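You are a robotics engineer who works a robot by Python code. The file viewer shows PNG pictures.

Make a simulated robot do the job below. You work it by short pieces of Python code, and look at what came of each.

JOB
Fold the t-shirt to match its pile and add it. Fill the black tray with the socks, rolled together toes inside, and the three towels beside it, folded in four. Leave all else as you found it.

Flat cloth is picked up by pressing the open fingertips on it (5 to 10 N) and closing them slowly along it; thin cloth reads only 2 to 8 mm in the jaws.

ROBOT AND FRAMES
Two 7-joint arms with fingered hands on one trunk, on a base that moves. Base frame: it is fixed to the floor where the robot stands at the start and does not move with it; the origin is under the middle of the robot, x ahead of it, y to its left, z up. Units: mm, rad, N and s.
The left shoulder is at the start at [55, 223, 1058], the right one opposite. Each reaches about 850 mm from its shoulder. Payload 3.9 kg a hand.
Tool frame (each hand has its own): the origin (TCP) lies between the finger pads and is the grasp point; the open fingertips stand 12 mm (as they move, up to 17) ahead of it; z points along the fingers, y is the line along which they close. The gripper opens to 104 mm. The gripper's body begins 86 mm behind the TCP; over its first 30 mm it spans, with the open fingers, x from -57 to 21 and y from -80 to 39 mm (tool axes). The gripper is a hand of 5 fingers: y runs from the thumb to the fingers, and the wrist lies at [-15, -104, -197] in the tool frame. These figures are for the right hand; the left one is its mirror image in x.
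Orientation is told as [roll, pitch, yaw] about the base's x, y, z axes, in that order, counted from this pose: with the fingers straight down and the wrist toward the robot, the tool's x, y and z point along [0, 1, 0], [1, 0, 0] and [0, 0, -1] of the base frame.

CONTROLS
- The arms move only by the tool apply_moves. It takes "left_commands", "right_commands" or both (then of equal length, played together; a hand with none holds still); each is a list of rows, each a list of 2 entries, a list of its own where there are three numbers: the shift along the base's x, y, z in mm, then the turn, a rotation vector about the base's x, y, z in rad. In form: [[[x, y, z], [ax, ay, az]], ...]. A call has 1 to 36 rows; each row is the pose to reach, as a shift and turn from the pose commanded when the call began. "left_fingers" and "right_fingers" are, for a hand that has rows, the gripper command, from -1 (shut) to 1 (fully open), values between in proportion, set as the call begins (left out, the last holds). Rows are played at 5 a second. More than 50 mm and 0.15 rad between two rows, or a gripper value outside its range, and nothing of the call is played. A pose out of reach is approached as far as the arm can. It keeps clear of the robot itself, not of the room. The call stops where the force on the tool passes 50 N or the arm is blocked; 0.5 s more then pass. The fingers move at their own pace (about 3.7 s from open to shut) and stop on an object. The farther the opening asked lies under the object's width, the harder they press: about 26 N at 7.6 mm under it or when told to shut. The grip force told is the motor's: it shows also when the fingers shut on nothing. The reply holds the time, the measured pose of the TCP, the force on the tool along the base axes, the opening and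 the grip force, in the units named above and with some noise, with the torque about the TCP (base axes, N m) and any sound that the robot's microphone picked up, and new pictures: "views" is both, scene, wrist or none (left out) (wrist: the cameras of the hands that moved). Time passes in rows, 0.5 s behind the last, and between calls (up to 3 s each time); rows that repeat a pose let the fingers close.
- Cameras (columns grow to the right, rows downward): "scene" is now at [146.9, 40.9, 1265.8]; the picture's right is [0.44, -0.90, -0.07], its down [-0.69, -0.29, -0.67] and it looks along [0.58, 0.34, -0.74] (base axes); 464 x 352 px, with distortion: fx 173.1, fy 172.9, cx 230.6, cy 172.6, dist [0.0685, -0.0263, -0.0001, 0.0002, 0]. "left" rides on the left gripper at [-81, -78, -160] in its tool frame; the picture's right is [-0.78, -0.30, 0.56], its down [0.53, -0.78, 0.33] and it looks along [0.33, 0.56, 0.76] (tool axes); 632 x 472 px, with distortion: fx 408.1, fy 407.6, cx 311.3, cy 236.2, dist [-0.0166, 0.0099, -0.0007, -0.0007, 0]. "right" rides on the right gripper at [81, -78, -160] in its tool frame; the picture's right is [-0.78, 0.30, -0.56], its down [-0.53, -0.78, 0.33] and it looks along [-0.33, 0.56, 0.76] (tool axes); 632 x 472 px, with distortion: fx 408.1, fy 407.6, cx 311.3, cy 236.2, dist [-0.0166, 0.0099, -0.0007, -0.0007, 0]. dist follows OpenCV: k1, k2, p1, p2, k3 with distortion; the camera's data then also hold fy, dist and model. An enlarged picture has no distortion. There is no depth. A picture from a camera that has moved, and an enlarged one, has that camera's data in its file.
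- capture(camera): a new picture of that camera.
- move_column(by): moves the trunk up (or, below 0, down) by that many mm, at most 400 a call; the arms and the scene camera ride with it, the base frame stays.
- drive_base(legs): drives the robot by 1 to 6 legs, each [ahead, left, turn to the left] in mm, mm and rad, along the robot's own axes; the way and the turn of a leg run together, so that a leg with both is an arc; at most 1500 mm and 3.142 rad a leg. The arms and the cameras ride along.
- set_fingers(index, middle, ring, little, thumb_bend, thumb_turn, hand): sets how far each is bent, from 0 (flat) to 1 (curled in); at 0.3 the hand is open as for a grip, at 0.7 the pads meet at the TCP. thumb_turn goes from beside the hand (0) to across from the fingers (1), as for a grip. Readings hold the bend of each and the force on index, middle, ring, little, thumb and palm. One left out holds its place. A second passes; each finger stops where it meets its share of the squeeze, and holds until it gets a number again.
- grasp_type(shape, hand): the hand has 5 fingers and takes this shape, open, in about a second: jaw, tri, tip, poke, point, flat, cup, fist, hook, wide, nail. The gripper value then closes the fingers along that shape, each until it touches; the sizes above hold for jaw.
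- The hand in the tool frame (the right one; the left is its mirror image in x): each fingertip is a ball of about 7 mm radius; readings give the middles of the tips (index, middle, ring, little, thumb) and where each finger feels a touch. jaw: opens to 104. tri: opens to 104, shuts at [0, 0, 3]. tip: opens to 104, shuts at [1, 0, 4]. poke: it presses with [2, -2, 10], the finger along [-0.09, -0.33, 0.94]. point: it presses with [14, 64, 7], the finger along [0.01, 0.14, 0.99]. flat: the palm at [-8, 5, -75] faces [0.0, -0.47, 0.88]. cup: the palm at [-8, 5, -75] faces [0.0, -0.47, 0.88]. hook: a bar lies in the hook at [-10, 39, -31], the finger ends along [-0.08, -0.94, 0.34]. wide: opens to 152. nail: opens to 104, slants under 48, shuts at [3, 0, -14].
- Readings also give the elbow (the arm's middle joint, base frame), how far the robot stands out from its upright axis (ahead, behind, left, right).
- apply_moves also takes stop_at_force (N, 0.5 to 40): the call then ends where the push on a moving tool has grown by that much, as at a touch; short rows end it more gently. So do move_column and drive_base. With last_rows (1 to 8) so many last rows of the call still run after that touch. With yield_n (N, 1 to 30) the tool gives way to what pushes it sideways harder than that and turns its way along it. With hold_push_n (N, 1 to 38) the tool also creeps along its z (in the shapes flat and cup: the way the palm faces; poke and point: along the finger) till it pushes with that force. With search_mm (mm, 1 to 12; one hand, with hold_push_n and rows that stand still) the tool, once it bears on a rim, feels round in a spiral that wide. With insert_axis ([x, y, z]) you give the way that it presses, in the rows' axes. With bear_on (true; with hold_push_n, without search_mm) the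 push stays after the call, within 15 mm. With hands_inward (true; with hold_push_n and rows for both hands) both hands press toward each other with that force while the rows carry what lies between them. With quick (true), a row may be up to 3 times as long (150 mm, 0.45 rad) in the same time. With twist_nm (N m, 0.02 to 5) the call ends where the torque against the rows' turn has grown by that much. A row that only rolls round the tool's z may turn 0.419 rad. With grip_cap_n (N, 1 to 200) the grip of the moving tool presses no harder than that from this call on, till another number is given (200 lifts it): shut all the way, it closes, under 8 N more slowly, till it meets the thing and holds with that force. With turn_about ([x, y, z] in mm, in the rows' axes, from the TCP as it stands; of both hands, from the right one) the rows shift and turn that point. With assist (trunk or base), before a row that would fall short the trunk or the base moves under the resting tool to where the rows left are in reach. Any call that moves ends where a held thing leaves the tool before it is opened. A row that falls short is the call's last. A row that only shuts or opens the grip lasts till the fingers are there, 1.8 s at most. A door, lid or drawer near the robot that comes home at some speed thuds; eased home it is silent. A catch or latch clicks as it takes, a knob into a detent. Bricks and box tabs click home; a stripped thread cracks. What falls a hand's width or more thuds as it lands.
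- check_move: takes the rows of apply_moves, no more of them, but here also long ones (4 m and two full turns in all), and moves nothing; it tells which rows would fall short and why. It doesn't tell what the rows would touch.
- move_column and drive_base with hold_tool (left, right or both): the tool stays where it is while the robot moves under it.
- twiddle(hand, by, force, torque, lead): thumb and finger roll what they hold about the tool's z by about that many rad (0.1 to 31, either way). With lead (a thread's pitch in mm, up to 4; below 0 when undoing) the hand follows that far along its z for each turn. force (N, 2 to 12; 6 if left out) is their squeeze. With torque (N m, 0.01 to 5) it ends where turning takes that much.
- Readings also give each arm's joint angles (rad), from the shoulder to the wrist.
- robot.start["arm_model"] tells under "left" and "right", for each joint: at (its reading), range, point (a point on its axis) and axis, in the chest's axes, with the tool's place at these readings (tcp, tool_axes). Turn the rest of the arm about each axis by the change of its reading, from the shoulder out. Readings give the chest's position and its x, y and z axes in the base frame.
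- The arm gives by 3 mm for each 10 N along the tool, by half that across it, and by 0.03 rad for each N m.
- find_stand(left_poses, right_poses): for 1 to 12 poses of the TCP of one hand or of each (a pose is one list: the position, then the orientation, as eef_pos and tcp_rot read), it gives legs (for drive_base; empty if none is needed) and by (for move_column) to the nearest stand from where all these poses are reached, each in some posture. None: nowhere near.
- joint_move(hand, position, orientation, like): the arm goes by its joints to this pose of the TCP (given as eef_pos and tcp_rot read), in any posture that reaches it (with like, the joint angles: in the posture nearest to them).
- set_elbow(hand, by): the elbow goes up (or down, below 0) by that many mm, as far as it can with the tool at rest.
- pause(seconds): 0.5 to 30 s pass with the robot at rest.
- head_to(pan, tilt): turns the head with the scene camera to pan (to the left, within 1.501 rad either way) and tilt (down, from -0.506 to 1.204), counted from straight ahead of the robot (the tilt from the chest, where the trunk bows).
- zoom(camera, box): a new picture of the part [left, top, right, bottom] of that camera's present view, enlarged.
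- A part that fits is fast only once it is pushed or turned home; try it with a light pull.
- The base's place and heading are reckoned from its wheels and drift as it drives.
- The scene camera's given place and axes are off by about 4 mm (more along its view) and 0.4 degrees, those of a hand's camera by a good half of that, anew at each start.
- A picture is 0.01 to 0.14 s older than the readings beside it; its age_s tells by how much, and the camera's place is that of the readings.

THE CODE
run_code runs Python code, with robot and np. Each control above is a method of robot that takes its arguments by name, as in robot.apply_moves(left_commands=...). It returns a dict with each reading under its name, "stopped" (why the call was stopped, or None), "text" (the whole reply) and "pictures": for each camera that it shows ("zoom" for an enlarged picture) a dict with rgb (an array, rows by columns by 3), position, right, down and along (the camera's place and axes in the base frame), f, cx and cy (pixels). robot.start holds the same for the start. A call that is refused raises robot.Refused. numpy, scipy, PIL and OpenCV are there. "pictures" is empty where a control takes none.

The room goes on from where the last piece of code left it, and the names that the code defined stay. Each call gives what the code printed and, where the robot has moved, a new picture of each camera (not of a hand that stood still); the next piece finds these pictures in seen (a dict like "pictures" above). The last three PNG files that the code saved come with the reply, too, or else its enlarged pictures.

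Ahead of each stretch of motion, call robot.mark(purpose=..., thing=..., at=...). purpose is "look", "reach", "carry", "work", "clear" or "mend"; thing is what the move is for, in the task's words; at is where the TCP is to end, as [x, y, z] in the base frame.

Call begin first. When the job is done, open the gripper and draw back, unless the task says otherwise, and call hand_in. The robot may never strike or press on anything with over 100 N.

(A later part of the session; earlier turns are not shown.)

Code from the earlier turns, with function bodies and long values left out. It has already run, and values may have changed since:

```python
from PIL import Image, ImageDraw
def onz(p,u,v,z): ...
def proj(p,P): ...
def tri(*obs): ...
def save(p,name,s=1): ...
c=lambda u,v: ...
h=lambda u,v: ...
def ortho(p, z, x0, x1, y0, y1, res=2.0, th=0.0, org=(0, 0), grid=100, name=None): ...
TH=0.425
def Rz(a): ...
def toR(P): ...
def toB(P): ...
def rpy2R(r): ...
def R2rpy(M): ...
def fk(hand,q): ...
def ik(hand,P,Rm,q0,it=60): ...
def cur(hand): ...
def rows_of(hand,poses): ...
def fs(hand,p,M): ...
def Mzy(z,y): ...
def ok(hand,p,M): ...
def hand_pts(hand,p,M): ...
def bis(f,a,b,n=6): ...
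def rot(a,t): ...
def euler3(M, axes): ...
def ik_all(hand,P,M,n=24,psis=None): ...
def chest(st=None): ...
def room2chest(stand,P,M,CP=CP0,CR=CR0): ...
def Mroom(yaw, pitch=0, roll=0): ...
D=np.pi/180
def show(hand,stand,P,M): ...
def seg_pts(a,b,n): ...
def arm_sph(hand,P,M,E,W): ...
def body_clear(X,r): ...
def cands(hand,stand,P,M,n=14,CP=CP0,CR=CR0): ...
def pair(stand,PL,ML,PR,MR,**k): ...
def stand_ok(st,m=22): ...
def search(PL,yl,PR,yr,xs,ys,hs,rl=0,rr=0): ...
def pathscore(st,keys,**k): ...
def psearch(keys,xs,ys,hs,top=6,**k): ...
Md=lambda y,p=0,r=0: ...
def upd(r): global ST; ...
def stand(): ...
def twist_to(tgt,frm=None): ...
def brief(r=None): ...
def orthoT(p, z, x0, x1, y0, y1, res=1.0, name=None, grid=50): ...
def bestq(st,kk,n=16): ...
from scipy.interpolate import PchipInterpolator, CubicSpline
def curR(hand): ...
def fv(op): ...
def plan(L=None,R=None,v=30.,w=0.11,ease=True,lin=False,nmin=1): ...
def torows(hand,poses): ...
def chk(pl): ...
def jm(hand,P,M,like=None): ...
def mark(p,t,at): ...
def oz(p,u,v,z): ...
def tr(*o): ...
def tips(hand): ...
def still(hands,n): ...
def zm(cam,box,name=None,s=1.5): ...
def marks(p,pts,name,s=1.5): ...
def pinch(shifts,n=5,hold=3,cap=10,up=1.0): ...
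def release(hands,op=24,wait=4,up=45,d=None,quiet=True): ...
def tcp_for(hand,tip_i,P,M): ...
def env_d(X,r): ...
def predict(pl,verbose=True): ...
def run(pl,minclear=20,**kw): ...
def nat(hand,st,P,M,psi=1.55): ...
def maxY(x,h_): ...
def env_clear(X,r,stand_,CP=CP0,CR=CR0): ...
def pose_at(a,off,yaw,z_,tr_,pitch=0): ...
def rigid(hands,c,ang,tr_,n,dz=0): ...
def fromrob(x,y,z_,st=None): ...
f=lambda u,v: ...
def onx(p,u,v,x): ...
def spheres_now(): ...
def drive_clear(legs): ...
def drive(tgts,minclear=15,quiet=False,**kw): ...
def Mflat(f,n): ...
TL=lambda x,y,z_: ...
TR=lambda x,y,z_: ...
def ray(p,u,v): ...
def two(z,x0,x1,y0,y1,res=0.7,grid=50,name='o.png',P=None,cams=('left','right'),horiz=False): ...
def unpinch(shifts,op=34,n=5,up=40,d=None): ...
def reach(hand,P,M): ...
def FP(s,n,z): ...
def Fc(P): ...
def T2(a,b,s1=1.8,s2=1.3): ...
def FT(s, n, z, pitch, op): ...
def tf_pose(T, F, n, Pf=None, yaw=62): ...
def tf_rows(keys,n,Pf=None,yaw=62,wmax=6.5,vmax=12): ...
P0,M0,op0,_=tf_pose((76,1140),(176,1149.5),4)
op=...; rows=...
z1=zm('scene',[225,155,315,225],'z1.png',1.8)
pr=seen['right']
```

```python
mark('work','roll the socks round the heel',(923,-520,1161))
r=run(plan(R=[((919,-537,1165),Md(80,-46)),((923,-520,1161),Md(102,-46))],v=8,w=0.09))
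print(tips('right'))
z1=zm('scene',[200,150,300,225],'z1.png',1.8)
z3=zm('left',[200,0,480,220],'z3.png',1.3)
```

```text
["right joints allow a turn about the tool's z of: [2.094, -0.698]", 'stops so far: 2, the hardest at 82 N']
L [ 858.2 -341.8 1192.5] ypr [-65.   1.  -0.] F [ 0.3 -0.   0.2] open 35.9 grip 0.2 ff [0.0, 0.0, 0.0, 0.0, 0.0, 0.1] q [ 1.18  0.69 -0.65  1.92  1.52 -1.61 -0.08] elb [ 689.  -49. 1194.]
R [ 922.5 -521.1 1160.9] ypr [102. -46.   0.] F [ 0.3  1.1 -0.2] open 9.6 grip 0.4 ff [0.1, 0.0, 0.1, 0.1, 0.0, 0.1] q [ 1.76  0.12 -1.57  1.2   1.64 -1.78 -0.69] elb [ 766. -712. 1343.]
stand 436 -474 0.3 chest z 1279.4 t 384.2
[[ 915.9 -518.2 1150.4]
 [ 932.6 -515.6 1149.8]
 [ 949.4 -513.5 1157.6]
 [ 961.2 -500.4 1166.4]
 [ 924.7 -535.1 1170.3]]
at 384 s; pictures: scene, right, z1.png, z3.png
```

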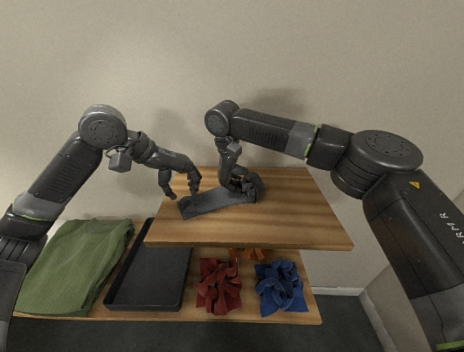

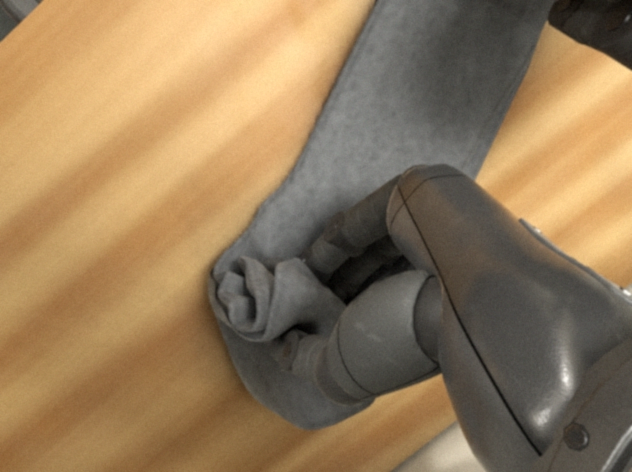

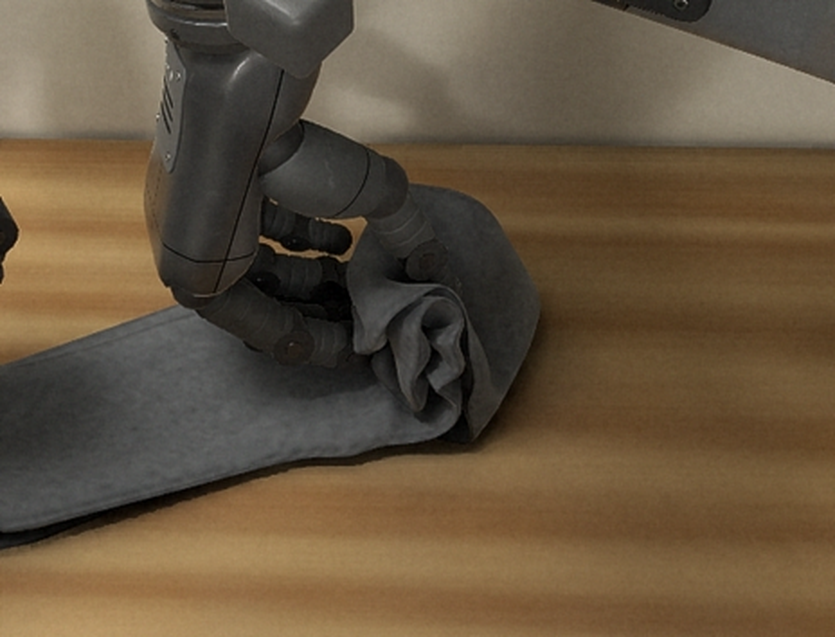

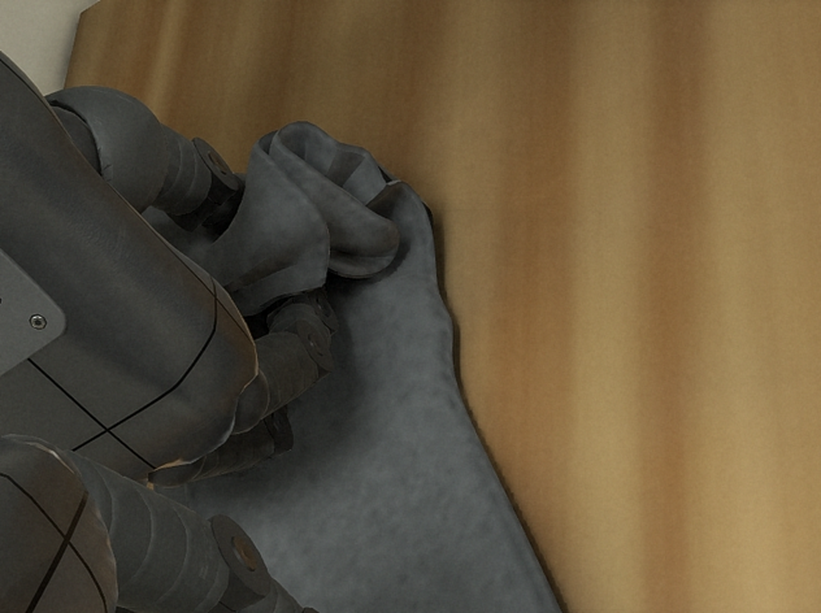

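```python
LO=np.array([921,-502,0.]);YL=105
fL=np.array([np.cos(YL*D),np.sin(YL*D),0]);nL=np.array([fL[1],-fL[0],0])
def LP(s,n,z): return LO+s*fL+n*nL+[0,0,z]
def Lc(P):
    d=np.array(P,float)-LO; return np.array([d@fL,d@nL,d[2]]).round(1)
print([Lc(t) for t in tips('right')],Lc(curR('right')[0]))
rows,op=tf_rows([((-33,1170.5),(-14,1150.5)),((-26,1171),(8,1151)),((-15,1169),(36,1154)),((-2,1166),(62,1162))],-2,LP,102)
print(len(rows),op)
mark('work','roll the socks',rows[-1][0])
r=run({'right':rows},rf=op)
z1=zm('scene',[200,150,300,225],'z1.png',1.8)
z2=zm('right',[130,220,420,450],'z2.png',1.3)
z3=zm('left',[200,0,480,220],'z3.png',1.3)
```

```text
[array([ -14.3,   -9.1, 1150.4]), array([ -16.1,    7.7, 1149.8]), array([ -18.5,   24.5, 1157.6]), array([  -8.9,   39.2, 1166.4]), array([ -32.9,   -5. , 1170.3])] [ -18.9   -3.5 1160.9]
7 49.52487816752559
["right joints allow a turn about the tool's z of: [3.665, -1.047]", 'stops so far: 2, the hardest at 82 N']
L [ 858.1 -342.  1192.5] ypr [-65.   1.  -0.] F [ 0.4 -0.2  0.1] open 35.9 grip 0.1 ff [0.0, 0.1, 0.0, 0.0, 0.0, 0.0] q [ 1.18  0.69 -0.65  1.92  1.52 -1.61 -0.08] elb [ 689.  -49. 1194.]
R [ 911.7 -473.5 1168.4] ypr [102.  -4.   0.] F [ 0.3  0.5 -0.3] open 47.7 grip 0.0 ff [0.0, 0.0, 0.0, 0.1, 0.1, 0.1] q [ 1.56  0.34 -1.25  1.31  1.89 -1.47 -0.78] elb [ 760. -787. 1284.]
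stand 436 -474 0.3 chest z 1279.4 t 386.2
at 386 s; pictures: scene, right, z1.png, z2.png, z3.png
```

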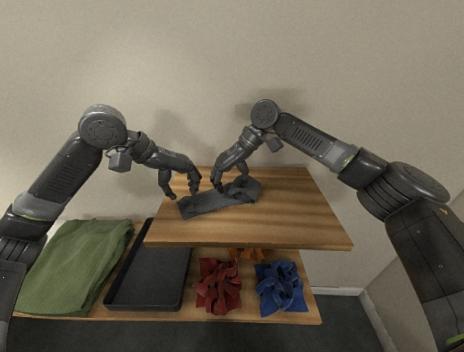

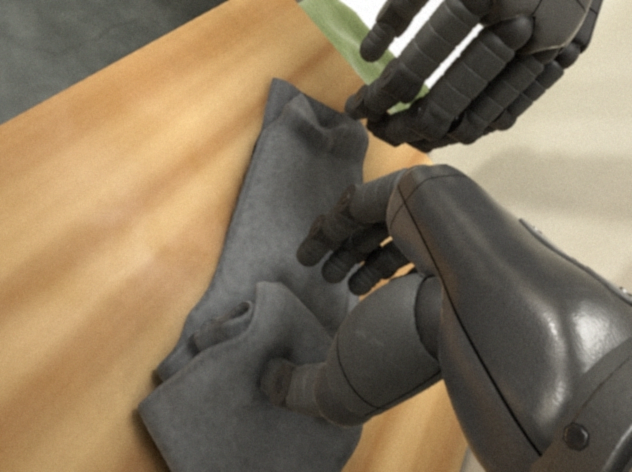

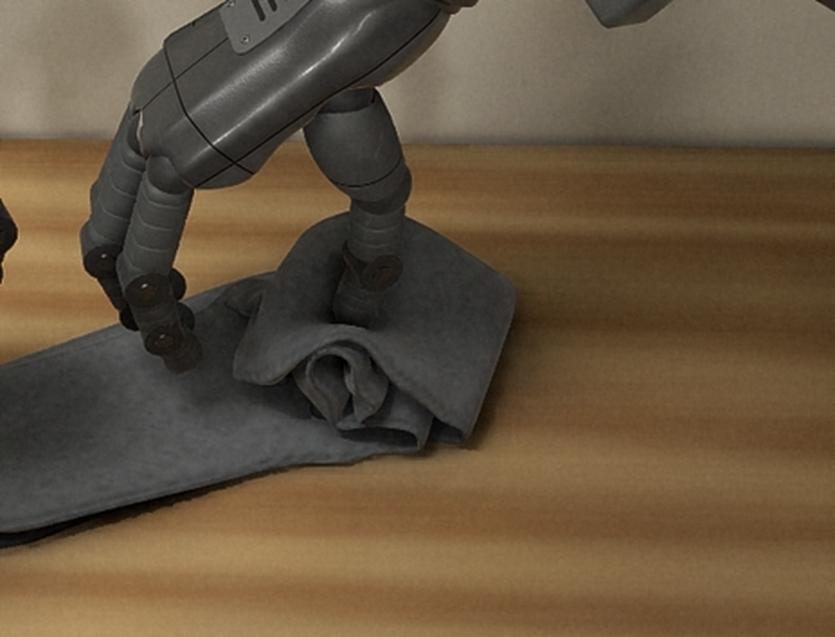

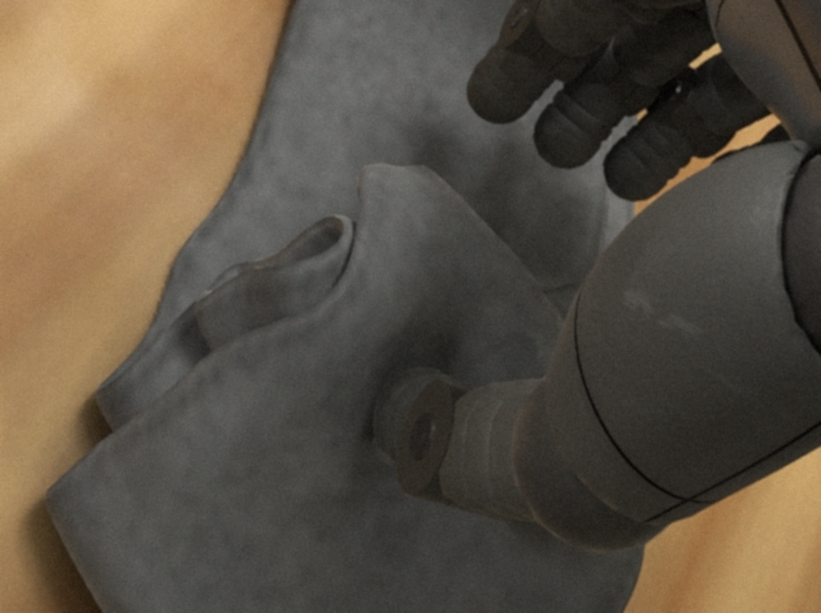

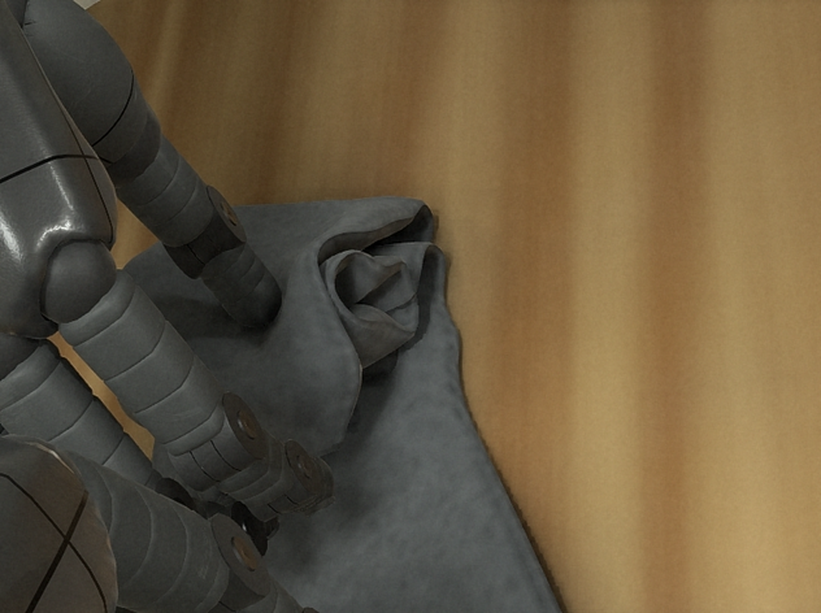

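```python
mark('reach','rolled toes of the socks',LP(0,0,1208))
r=run(plan(R=[(LP(26,-2,1190),Md(102,-2)),(LP(2,0,1210),Md(98,4))],v=14),rf=70)
z1=zm('scene',[200,150,300,225],'z1.png',1.8)
z2=zm('right',[130,220,420,450],'z2.png',1.3)
z3=zm('left',[200,0,480,220],'z3.png',1.3)
pl_=robot.capture(camera='left')['pictures']['left']
```

```text
["right joints allow a turn about the tool's z of: [3.84, -0.873]", 'stops so far: 2, the hardest at 82 N']
L [ 858.3 -342.3 1192.5] ypr [-65.   1.  -0.] F [ 0.4 -0.1  0. ] open 35.9 grip 0.1 ff [0.0, 0.1, 0.0, 0.0, 0.0, 0.0] q [ 1.18  0.69 -0.65  1.92  1.52 -1.61 -0.08] elb [ 689.  -49. 1194.]
R [ 919.9 -500.5 1209.8] ypr [98.  4.  0.] F [ 0.  -0.1 -0.7] open 69.2 grip 0.0 ff [0.0, 0.1, 0.0, 0.0, 0.0, 0.0] q [ 1.57  0.44 -1.17  1.31  1.99 -1.46 -0.78] elb [ 750. -816. 1289.]
stand 436 -474 0.3 chest z 1279.4 t 387.8
at 388 s; pictures: scene, right, z1.png, z2.png, z3.png
```

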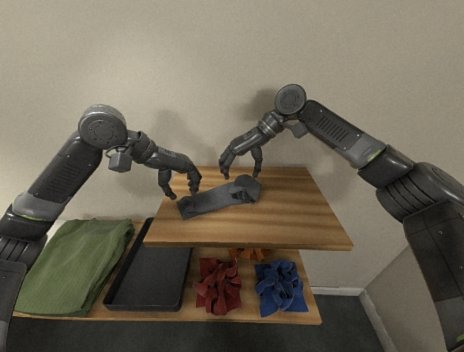

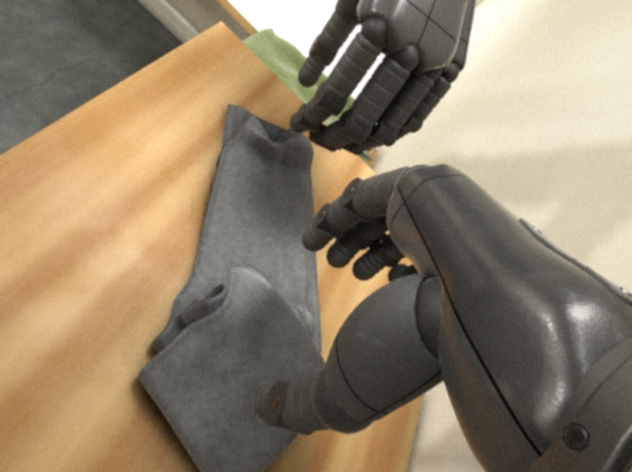

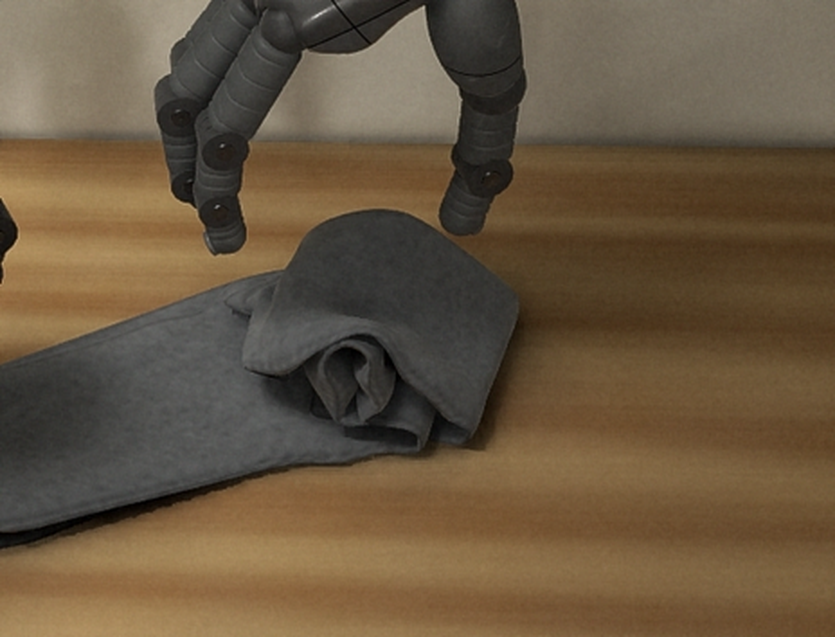

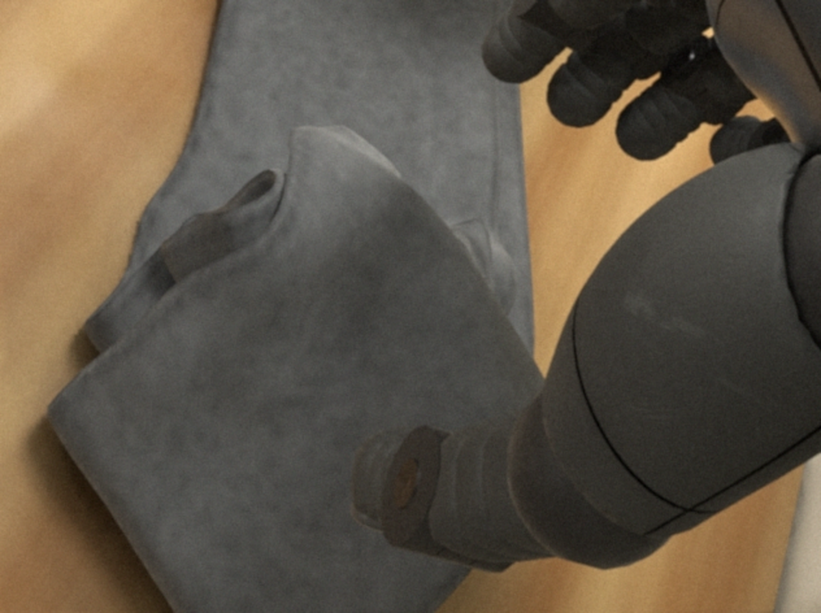

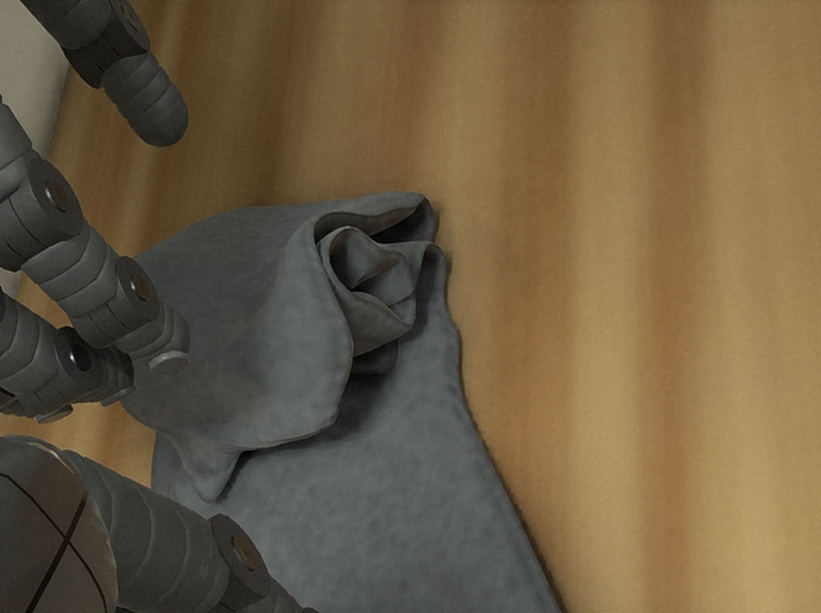

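```python
def T3(a=None,b=None,c=None,f=None):
    o=[]
    if a: o.append((z1,a[0]/1.8,a[1]/1.8))
    if b: o.append((z2,b[0]/1.3,b[1]/1.3))
    if c: o.append((z3,c[0]/1.3,c[1]/1.3))
    X,e=tr(*o); return X,(f or Lc)(X),e
print('near tip',T3((245,368),(295,128),(330,428)))
print('far tip',T3((225,303),(460,222),(212,500)))
print('lump near top',T3((350,340),None,(345,228)))
print('lump near bottom',T3((338,420),None,(412,322)))
print('outer crease near',T3((468,440),(50,410),(432,205)))
print('inner crease near',T3((422,448),(83,325),(440,250)))
print('far crease',T3((518,300),None,(240,210)), oz(z1,518/1.8,300/1.8,1140))
print('far top',T3((375,210),None,(110,330)))
a=ortho(seen['right'],1160,830,1020,-620,-400,res=0.5,th=TH,grid=25)
b=ortho(pl_,1160,830,1020,-620,-400,res=0.5,th=TH,grid=25)
Image.fromarray(np.hstack([a,b])).save('o.png')
```

```text
near tip (array([ 895.9, -466.5, 1154.8]), array([  40.8,  -15.1, 1154.8]), [4.8, 8.3, 4.1])
far tip (array([ 940.2, -457.9, 1149.8]), array([  37.6,   30. , 1149.8]), [3.0, 4.4, 1.5])
lump near top (array([ 881.7, -499.7, 1183. ]), array([  12.4,  -37.4, 1183. ]), [2.7, 2.7])
lump near bottom (array([ 882.8, -497.1, 1146.9]), array([  14.6,  -35.6, 1146.9]), [1.4, 1.4])
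outer crease near (array([ 883.4, -543.9, 1137.8]), array([ -30.7,  -47.2, 1137.8]), [0.7, 0.5, 1.0])
inner crease near (array([ 879.8, -527.3, 1137.2]), array([ -13.8,  -46.3, 1137.2]), [0.8, 0.6, 0.5])
far crease (array([ 951.3, -569.8, 1144.9]), array([ -73.3,   11.7, 1144.9]), [1.2, 1.2]) [ 959.  -571.5 1140. ]
far top (array([ 975. , -514.7, 1169.6]), array([ -26.2,   48.9, 1169.6]), [1.8, 1.8])
at 388 s; pictures: o.png
```

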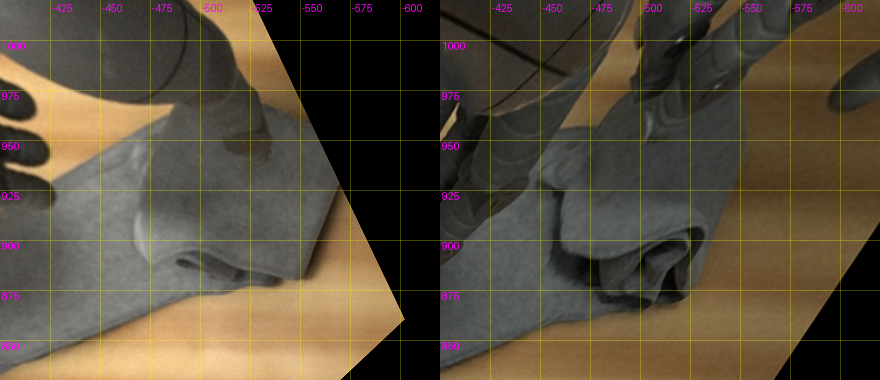

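```python
def frame(O,yaw):
    O=np.array([O[0],O[1],0.]);f=np.array([np.cos(yaw*D),np.sin(yaw*D),0]);n=np.array([f[1],-f[0],0])
    return (lambda s,n_,z:O+s*f+n_*n+[0,0,z]),(lambda P:np.array([(np.array(P,float)-O)@f,(np.array(P,float)-O)@n,P[2]]).round(1))
GP,Gc=frame((926,-503),88)
for pt in (-45,-38,-30):
    pl=plan(L=[(GP(90,-30,1230),Md(-76,-10)),(GP(0,0,1222),Md(-92,pt)),(GP(0,0,1166),Md(-92,pt))],R=[((915,-610,1245),Md(85,5)),((885,-730,1250),Md(70,8)),((885,-731,1250),Md(70,8))],v=25)
    print(pt,[l[:260] for l in chk(pl)][:2]); predict(pl)
pl=plan(L=[(GP(90,-30,1230),Md(-76,-10)),(GP(0,0,1222),Md(-92,0)),(GP(0,0,1166),Md(-92,35))],R=[((915,-610,1245),Md(85,5)),((885,-730,1250),Md(70,8)),((885,-731,1250),Md(70,8))],v=25)
print([l[:260] for l in chk(pl)][:2]); predict(pl);
```

```text
-45 ['every row is in reach']
pred left {} elbow end [ 761. -333. 1312.] q [ 1.66 -0.2  -1.31  0.8   1.38 -1.91 -0.64]
pred right {} elbow end [ 617. -978. 1285.] q [ 1.55  1.09 -1.05  1.62  2.05 -1.43 -0.59]
-38 ['every row is in reach']
pred left {} elbow end [ 768. -310. 1297.] q [ 1.6  -0.13 -1.19  0.91  1.34 -1.9  -0.61]
pred right {} elbow end [ 617. -978. 1285.] q [ 1.55  1.09 -1.05  1.62  2.05 -1.43 -0.59]
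-30 ['every row is in reach']
pred left {} elbow end [ 772. -283. 1284.] q [ 1.56 -0.05 -1.12  1.01  1.38 -1.84 -0.58]
pred right {} elbow end [ 617. -978. 1285.] q [ 1.55  1.09 -1.05  1.62  2.05 -1.43 -0.59]
['every row is in reach']
pred left {'upper': (12, 16), 'bracket': (52, 16)} elbow end [ 719. -174. 1117.] q [ 0.98  0.26 -0.55  1.41  1.73 -1.32 -0.84]
pred right {} elbow end [ 617. -978. 1285.] q [ 1.55  1.09 -1.05  1.62  2.05 -1.43 -0.59]
at 388 s; pictures: scene
```

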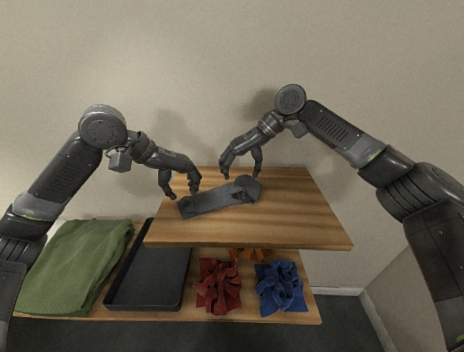

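```python
def lr_pose(A,B,n,Pf,yaw):
    # left hand reversed: fingers at rear point A(s,z), thumb at front point B(s,z)
    A=np.array(A,float);B=np.array(B,float);d=B-A
    pit=np.degrees(np.arctan2(-d[1],d[0]));M=Md(yaw-180,pit);c=(A+B)/2
    return Pf(c[0],n,c[1])-M@np.array([0,0,3.8]),M,np.linalg.norm(d)-14.6,pit
P1,M1,op1,pt1=lr_pose((-32,1150),(24,1190),0,GP,88);print(P1,op1,pt1)
mark('reach','rolled toes of the socks',P1)
pl=plan(L=[(GP(110,-40,1222),Md(-72,-5)),(GP(10,0,1232),Md(-90,pt1)),(GP(-8,0,1200),M1),(P1,M1)],R=[((915,-600,1245),Md(85,5)),((890,-720,1255),Md(72,8)),((885,-730,1252),Md(70,8)),((885,-731,1250),Md(70,8))],v=24)
r=run(pl,lf=op1)
print([Gc(t) for t in tips('left')])
z1=zm('scene',[200,150,300,225],'z1.png',1.8)
```

```text
[ 925.78 -509.2  1173.09] 54.21860213634101 -35.53767779197438
["left joints allow a turn about the tool's z of: [0.349, -2.269]", "right joints allow a turn about the tool's z of: [3.84, -2.094]", 'stops so far: 2, the hardest at 82 N']
L [ 925.3 -509.9 1170.9] ypr [-92. -35.   0.] F [ 0.4 -0.1  0.8] open 52.2 grip 0.1 ff [0.0, 0.0, 0.0, 0.0, 0.0, 0.1] q [ 1.79 -0.08 -1.55  0.92  1.76 -1.68 -0.6 ] elb [ 761. -294. 1350.]
R [ 886.  -730.2 1250.4] ypr [70.  8.  0.] F [-0.2  0.2 -0.4] open 69.2 grip 0.1 ff [0.1, 0.1, 0.0, 0.0, 0.1, 0.1] q [ 1.55  1.08 -1.04  1.62  2.05 -1.44 -0.59] elb [ 617. -975. 1285.]
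stand 436 -474 0.3 chest z 1278.8 t 392.1
[array([ -32.6,   -6.5, 1147.6]), array([ -32.4,   10.5, 1148.1]), array([ -34.8,   28.7, 1151.4]), array([ -43.8,   42.6, 1160.1]), array([  23.7,   -1.4, 1188.9])]
at 392 s; pictures: scene, right, left, z1.png
```

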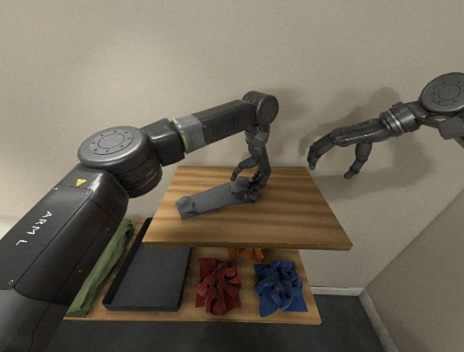

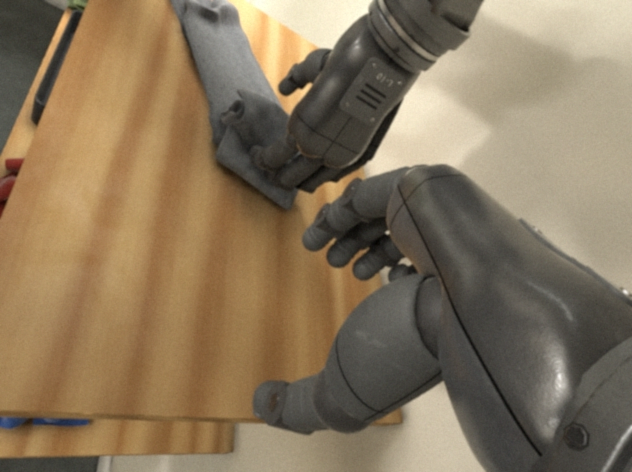

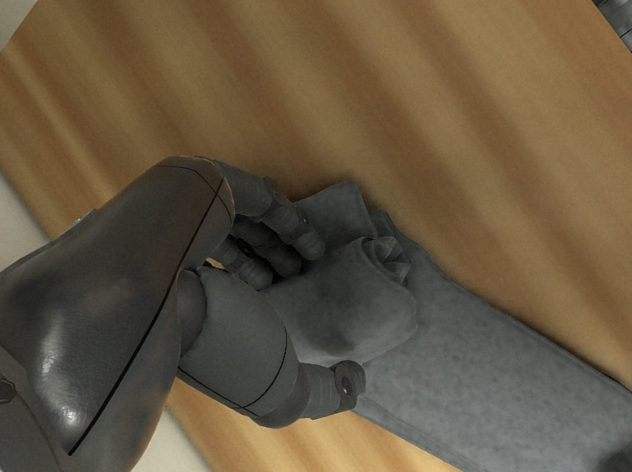

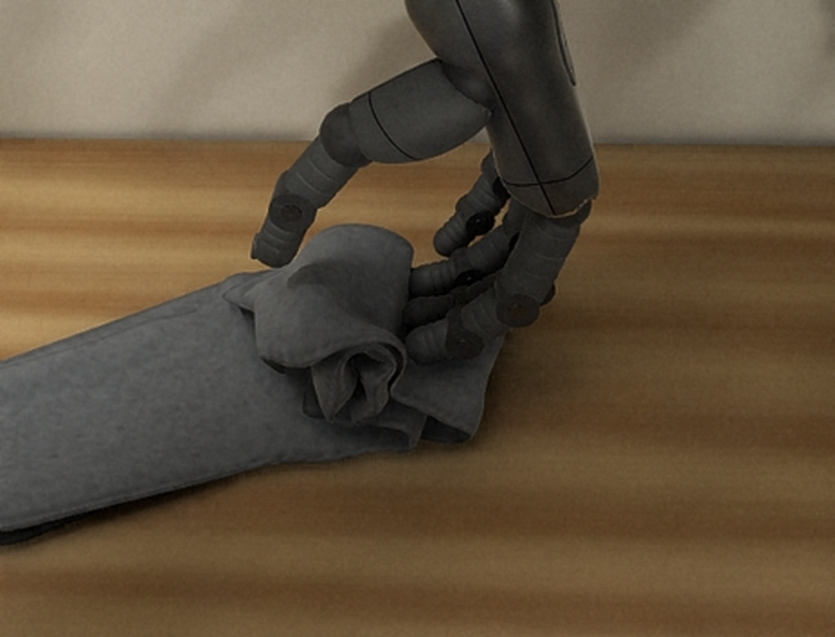

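```python
def lr_rows(keys,n,Pf,yaw,wmax=6.5,vmax=12):
    K=np.array([np.r_[a,b] for a,b in keys],float);info=[lr_pose(k[:2],k[2:],n,Pf,yaw) for k in K]
    dt=[max(abs(info[i+1][2]-info[i][2])/5.6,abs(info[i+1][3]-info[i][3])/wmax,np.linalg.norm(info[i+1][0]-info[i][0])/vmax,.3) for i in range(len(K)-1)]
    T=np.r_[0,np.cumsum(dt)];N=int(np.ceil(T[-1]));f=PchipInterpolator(T,K)
    out=[lr_pose(k[:2],k[2:],n,Pf,yaw) for k in f(np.linspace(0,T[-1],N+1)[1:])]
    return [(o[0],o[1]) for o in out],info[-1][2]
mark('work','roll the socks',GP(-20,0,1178))
rows,op=lr_rows([((-32,1148),(24,1189)),((-20,1148),(18,1175)),((-11,1150),(9,1164))],0,GP,88)
print(len(rows),op)
r=run({'left':rows},lf=12,hold=1,grip_cap_n=8,quiet=True)
r=run(plan(L=[(GP(-6,0,1175),Md(-92,-15)),(GP(-20,0,1183),Md(-92,15))],v=9,w=0.11))
print([Gc(t) for t in tips('left')])
z1=zm('scene',[200,150,300,225],'z1.png',1.8)
z3=zm('left',[240,160,500,400],'z3.png',1.3)
```

```text
9 9.813111231467404
STOPPED stopped in row 6 (left hand): the held thing left the tool; the commanded pose is now the measured one
["left joints allow a turn about the tool's z of: [0.873, -2.967]", 'stops so far: 2, the hardest at 82 N', 'stopped in row 6 (left hand): the held thing left the tool; the commanded pose is now the measured one']
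L [ 926.1 -511.  1178.4] ypr [-92.  -5.   0.] F [0.3 0.2 0. ] open 10.0 grip 0.1 ff [0.1, 0.0, 0.0, 0.0, 0.1, 0.0] q [ 1.64  0.23 -1.34  1.23  1.87 -1.37 -0.6 ] elb [ 764. -191. 1308.]
R [ 885.4 -729.6 1250.2] ypr [70.  8.  0.] F [-0.1  0.3 -0.4] open 69.2 grip 0.0 ff [0.1, 0.0, 0.1, 0.0, 0.0, 0.0] q [ 1.54  1.08 -1.04  1.62  2.05 -1.43 -0.59] elb [ 616. -976. 1285.]
stand 436 -474 0.3 chest z 1279.4 t 396.3
[array([ -20.7,   -6.3, 1174.4]), array([ -20.1,   11.5, 1173.4]), array([ -19.8,   27.4, 1176.8]), array([ -22. ,   42.4, 1188.9]), array([   6. ,   -0.2, 1177.3])]
at 396 s; pictures: scene, left, z1.png, z3.png
```

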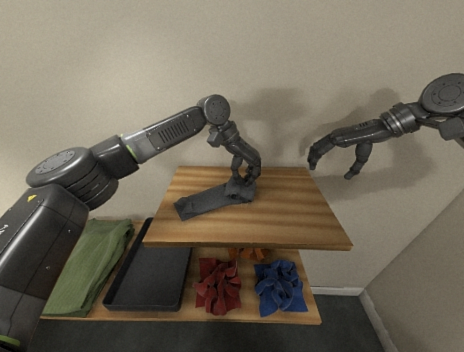

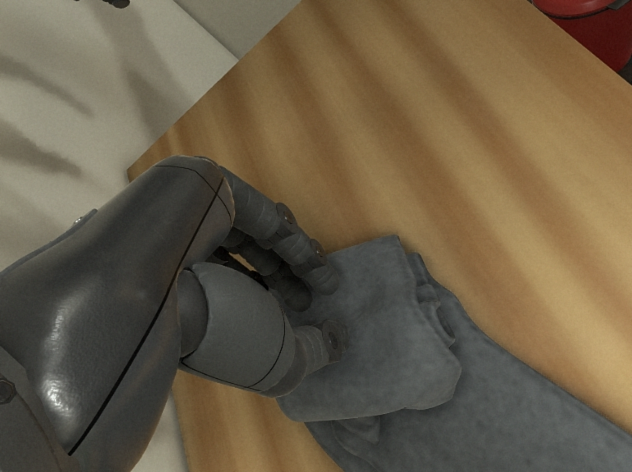

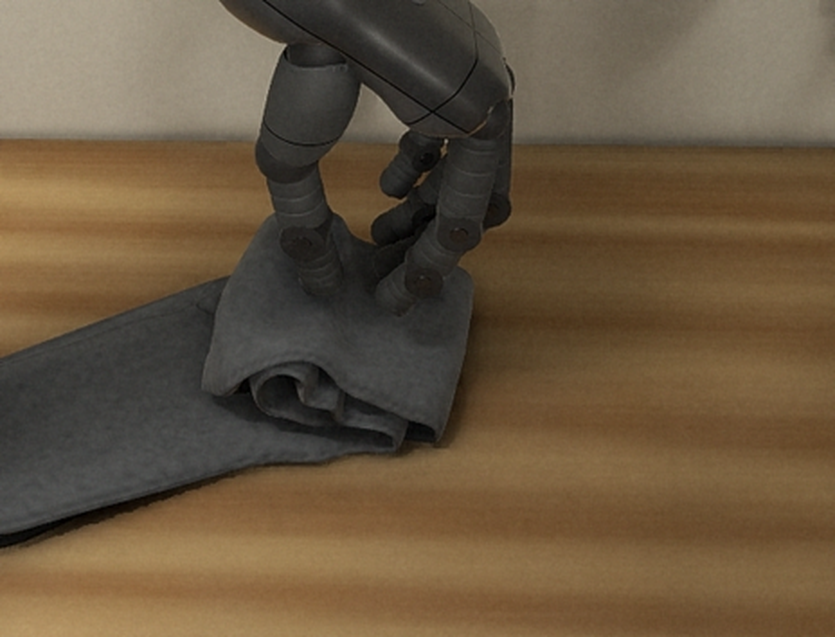

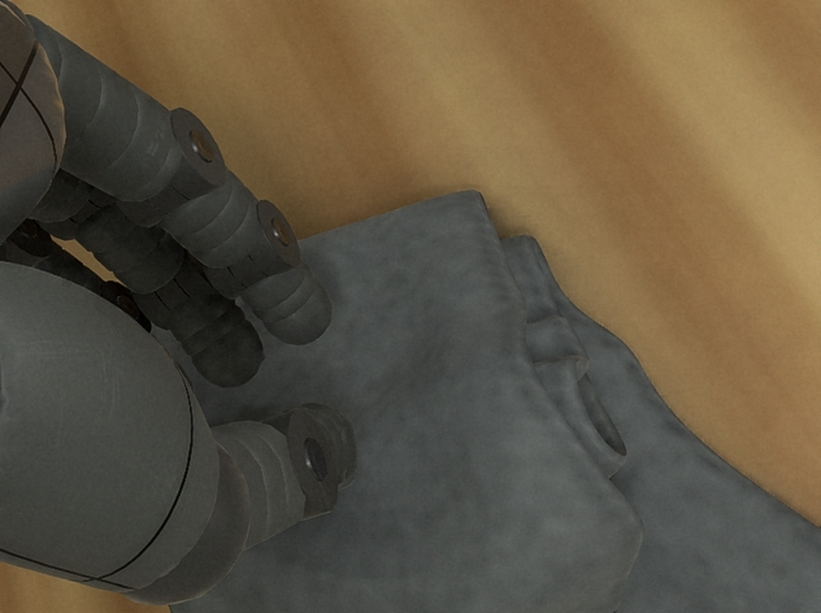

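```python
z2=zm('right',[180,60,330,190],'z2.png',1.3)
print('flap near tip',T3((205,390),None,(640,545),Gc))
print('core front',T3((252,392),None,(625,457),Gc))
print('core top',T3((300,365),None,(580,375),Gc))
print('outer crease near',T3((440,440),None,(480,190),Gc))
print('inner crease near',T3((398,448),None,(535,237),Gc))
print('far crease',oz(z1,473/1.8,285/1.8,1142),'far top',oz(z1,300/1.8,213/1.8,1165),'far tip',oz(z1,192/1.8,303/1.8,1145))
b=ortho(seen['left'],1155,830,1020,-620,-400,res=0.4,th=TH,grid=25,name='o.png')
```

```text
flap near tip (array([ 886.5, -456.2, 1160. ]), array([  45.4,  -41.1, 1160. ]), [3.3, 3.3])
core front (array([ 880.8, -470.5, 1164.1]), array([  30.9,  -46.3, 1164.1]), [1.3, 1.3])
core top (array([ 878.2, -484.5, 1178. ]), array([  16.8,  -48.4, 1178. ]), [0.9, 0.9])
outer crease near (array([ 882.3, -535.8, 1140.3]), array([ -34.3,  -42.5, 1140.3]), [0.9, 0.9])
inner crease near (array([ 877.8, -520.5, 1140.5]), array([ -19.2,  -47.6, 1140.5]), [0.5, 0.5])
far crease [ 965.5 -556.  1142. ] far top [ 982.1 -487.4 1165. ] far tip [ 950.3 -445.4 1145. ]
at 396 s; pictures: z2.png, o.png
```

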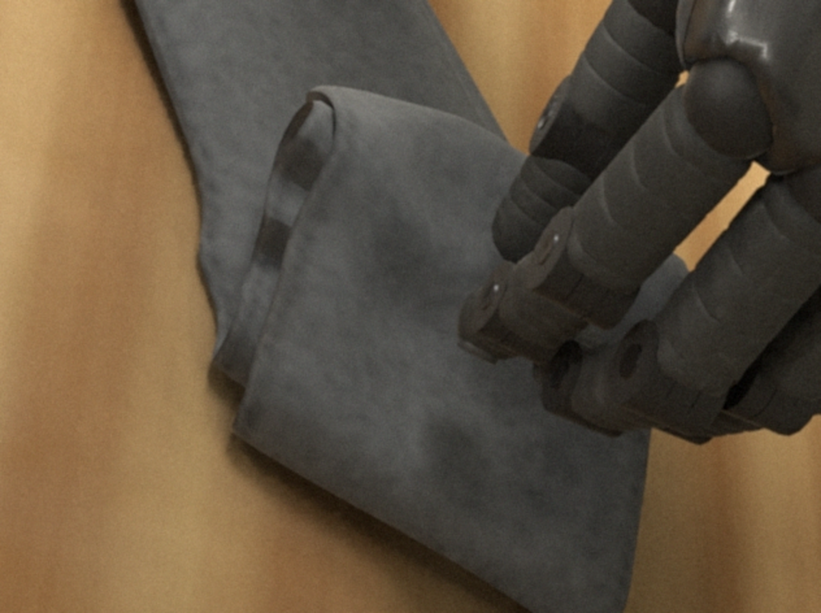

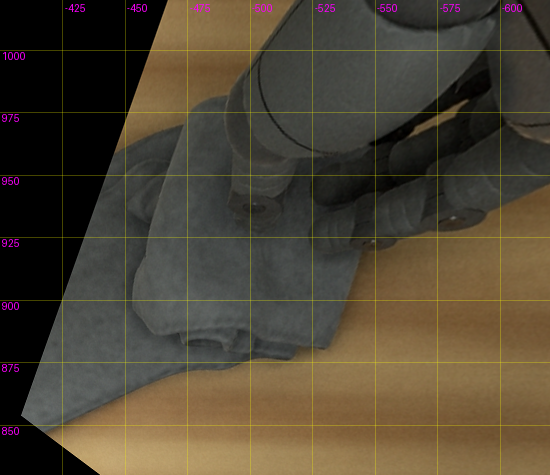

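```python
GP,Gc=frame((931,-464),77)
P1,M1,op1,pt1=lr_pose((-52,1152),(12,1147),0,GP,77);print(P1,op1,pt1)
mark('mend','toes of both socks, after the loose grip slipped',P1)
p,M=curR('left')
r=run(plan(L=[(p+[0,6,18],M),(P1+[0,0,46],M1),(P1+[0,0,22],M1),(P1,M1)],v=10),lf=op1)
print([Gc(t) for t in tips('left')])
z1=zm('scene',[190,150,290,225],'z1.png',1.8)
z3=zm('left',[240,160,500,400],'z3.png',1.3)
```

```text
[ 926.57 -483.2  1153.29] 49.595015382816136 4.467159061389273
["left joints allow a turn about the tool's z of: [0.873, -3.84]", 'stops so far: 2, the hardest at 82 N']
L [ 926.9 -484.  1156.1] ypr [-103.    4.    0.] F [ 0.6 -0.2  0.4] open 48.5 grip 0.0 ff [0.1, 0.1, 0.0, 0.1, 0.1, 0.0] q [ 1.51  0.32 -1.24  1.22  1.98 -1.39 -0.91] elb [ 759. -161. 1268.]
R [ 885.4 -730.4 1250.1] ypr [70.  8.  0.] F [-0.   0.2 -0.6] open 69.2 grip 0.1 ff [0.0, 0.0, 0.0, 0.1, 0.1, 0.0] q [ 1.54  1.08 -1.04  1.62  2.05 -1.43 -0.59] elb [ 616. -976. 1285.]
stand 436 -474 0.3 chest z 1279.2 t 398.9
[array([ -52.3,   -5.7, 1154.8]), array([ -53.7,   11.5, 1155.2]), array([ -52.9,   27.4, 1158.5]), array([ -53.3,   42.9, 1170.4]), array([  12. ,    0.6, 1150.4])]
at 399 s; pictures: scene, left, z1.png, z3.png
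```

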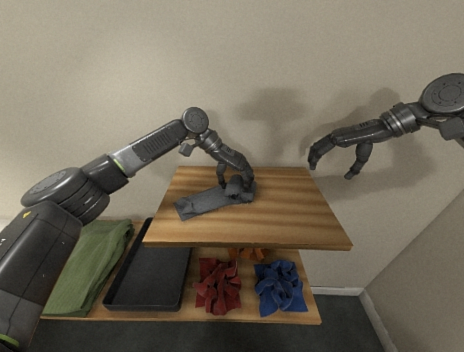

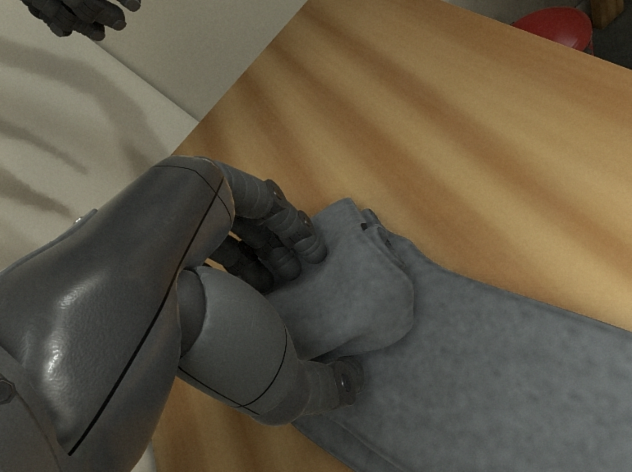

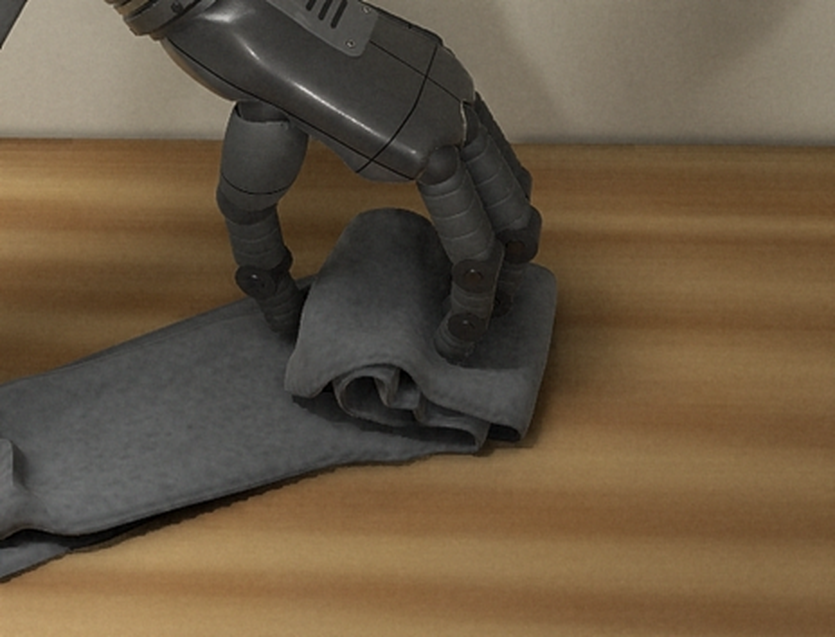

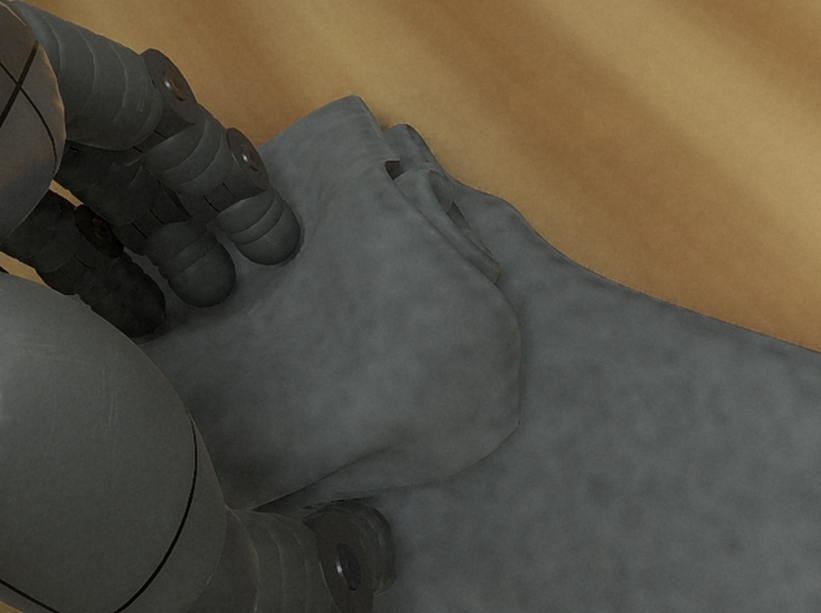

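```python
p,M=curR('left')
M2=Md(-103,1)
Pa=GP(-20,0,1151.5);Pb=GP(0,0,1150.5)
rows=[(Pa+(Pb-Pa)*f,M if f<.5 else M2) for f in (0.05,0.18,0.32,0.46,0.6,0.74,0.88,1)]+[(Pb,M2)]*3
r=run({'left':rows},lf=0,grip_cap_n=14,force=True)
print([Gc(t) for t in tips('left')])
r=run(plan(L=[(GP(-14,0,1178),Md(-105,1))],v=9))
z1=zm('scene',[190,150,290,225],'z1.png',1.8)
z3=zm('left',[240,160,500,400],'z3.png',1.3)
```

```text
["left joints allow a turn about the tool's z of: [0.873, -3.84]", 'stops so far: 2, the hardest at 82 N']
L [ 930.9 -463.5 1151.4] ypr [-103.    1.   -0.] F [ 0.2 -0.8  2.6] open 0.0 grip 13.4 ff [0.1, 0.0, 0.0, 0.1, 0.0, 0.1] q [ 1.52  0.34 -1.25  1.21  1.96 -1.44 -0.93] elb [ 758. -157. 1272.]
R [ 885.4 -730.4 1250.1] ypr [70.  8.  0.] F [-0.   0.2 -0.4] open 69.2 grip 0.0 ff [0.0, 0.1, 0.1, 0.0, 0.0, 0.0] q [ 1.54  1.08 -1.04  1.62  2.05 -1.43 -0.59] elb [ 616. -976. 1285.]
stand 436 -474 0.3 chest z 1279.2 t 401.6
[array([  -6. ,   -6.7, 1147.4]), array([  -5.5,   10.6, 1146.4]), array([  -1.2,   28.2, 1151.8]), array([  -1.6,   42.8, 1162.7]), array([  14. ,    0.2, 1147.2])]
["left joints allow a turn about the tool's z of: [0.873, -3.665]", 'stops so far: 2, the hardest at 82 N']
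L [ 927.3 -477.6 1176.6] ypr [-105.    1.    0.] F [ 0.7 -0.2 -0.2] open 0.0 grip 14.0 ff [0.0, 0.2, 0.1, 0.1, 0.0, 0.1] q [ 1.57  0.3  -1.23  1.18  1.97 -1.48 -0.92] elb [ 762. -170. 1285.]
R [ 885.4 -730.6 1250.1] ypr [70.  8.  0.] F [ 0.   0.3 -0.4] open 69.2 grip 0.2 ff [0.0, 0.0, 0.1, 0.1, 0.0, 0.0] q [ 1.54  1.08 -1.04  1.62  2.05 -1.43 -0.59] elb [ 616. -976. 1285.]
stand 436 -474 0.3 chest z 1279.2 t 403.3
at 403 s; pictures: scene, left, z1.png, z3.png
```

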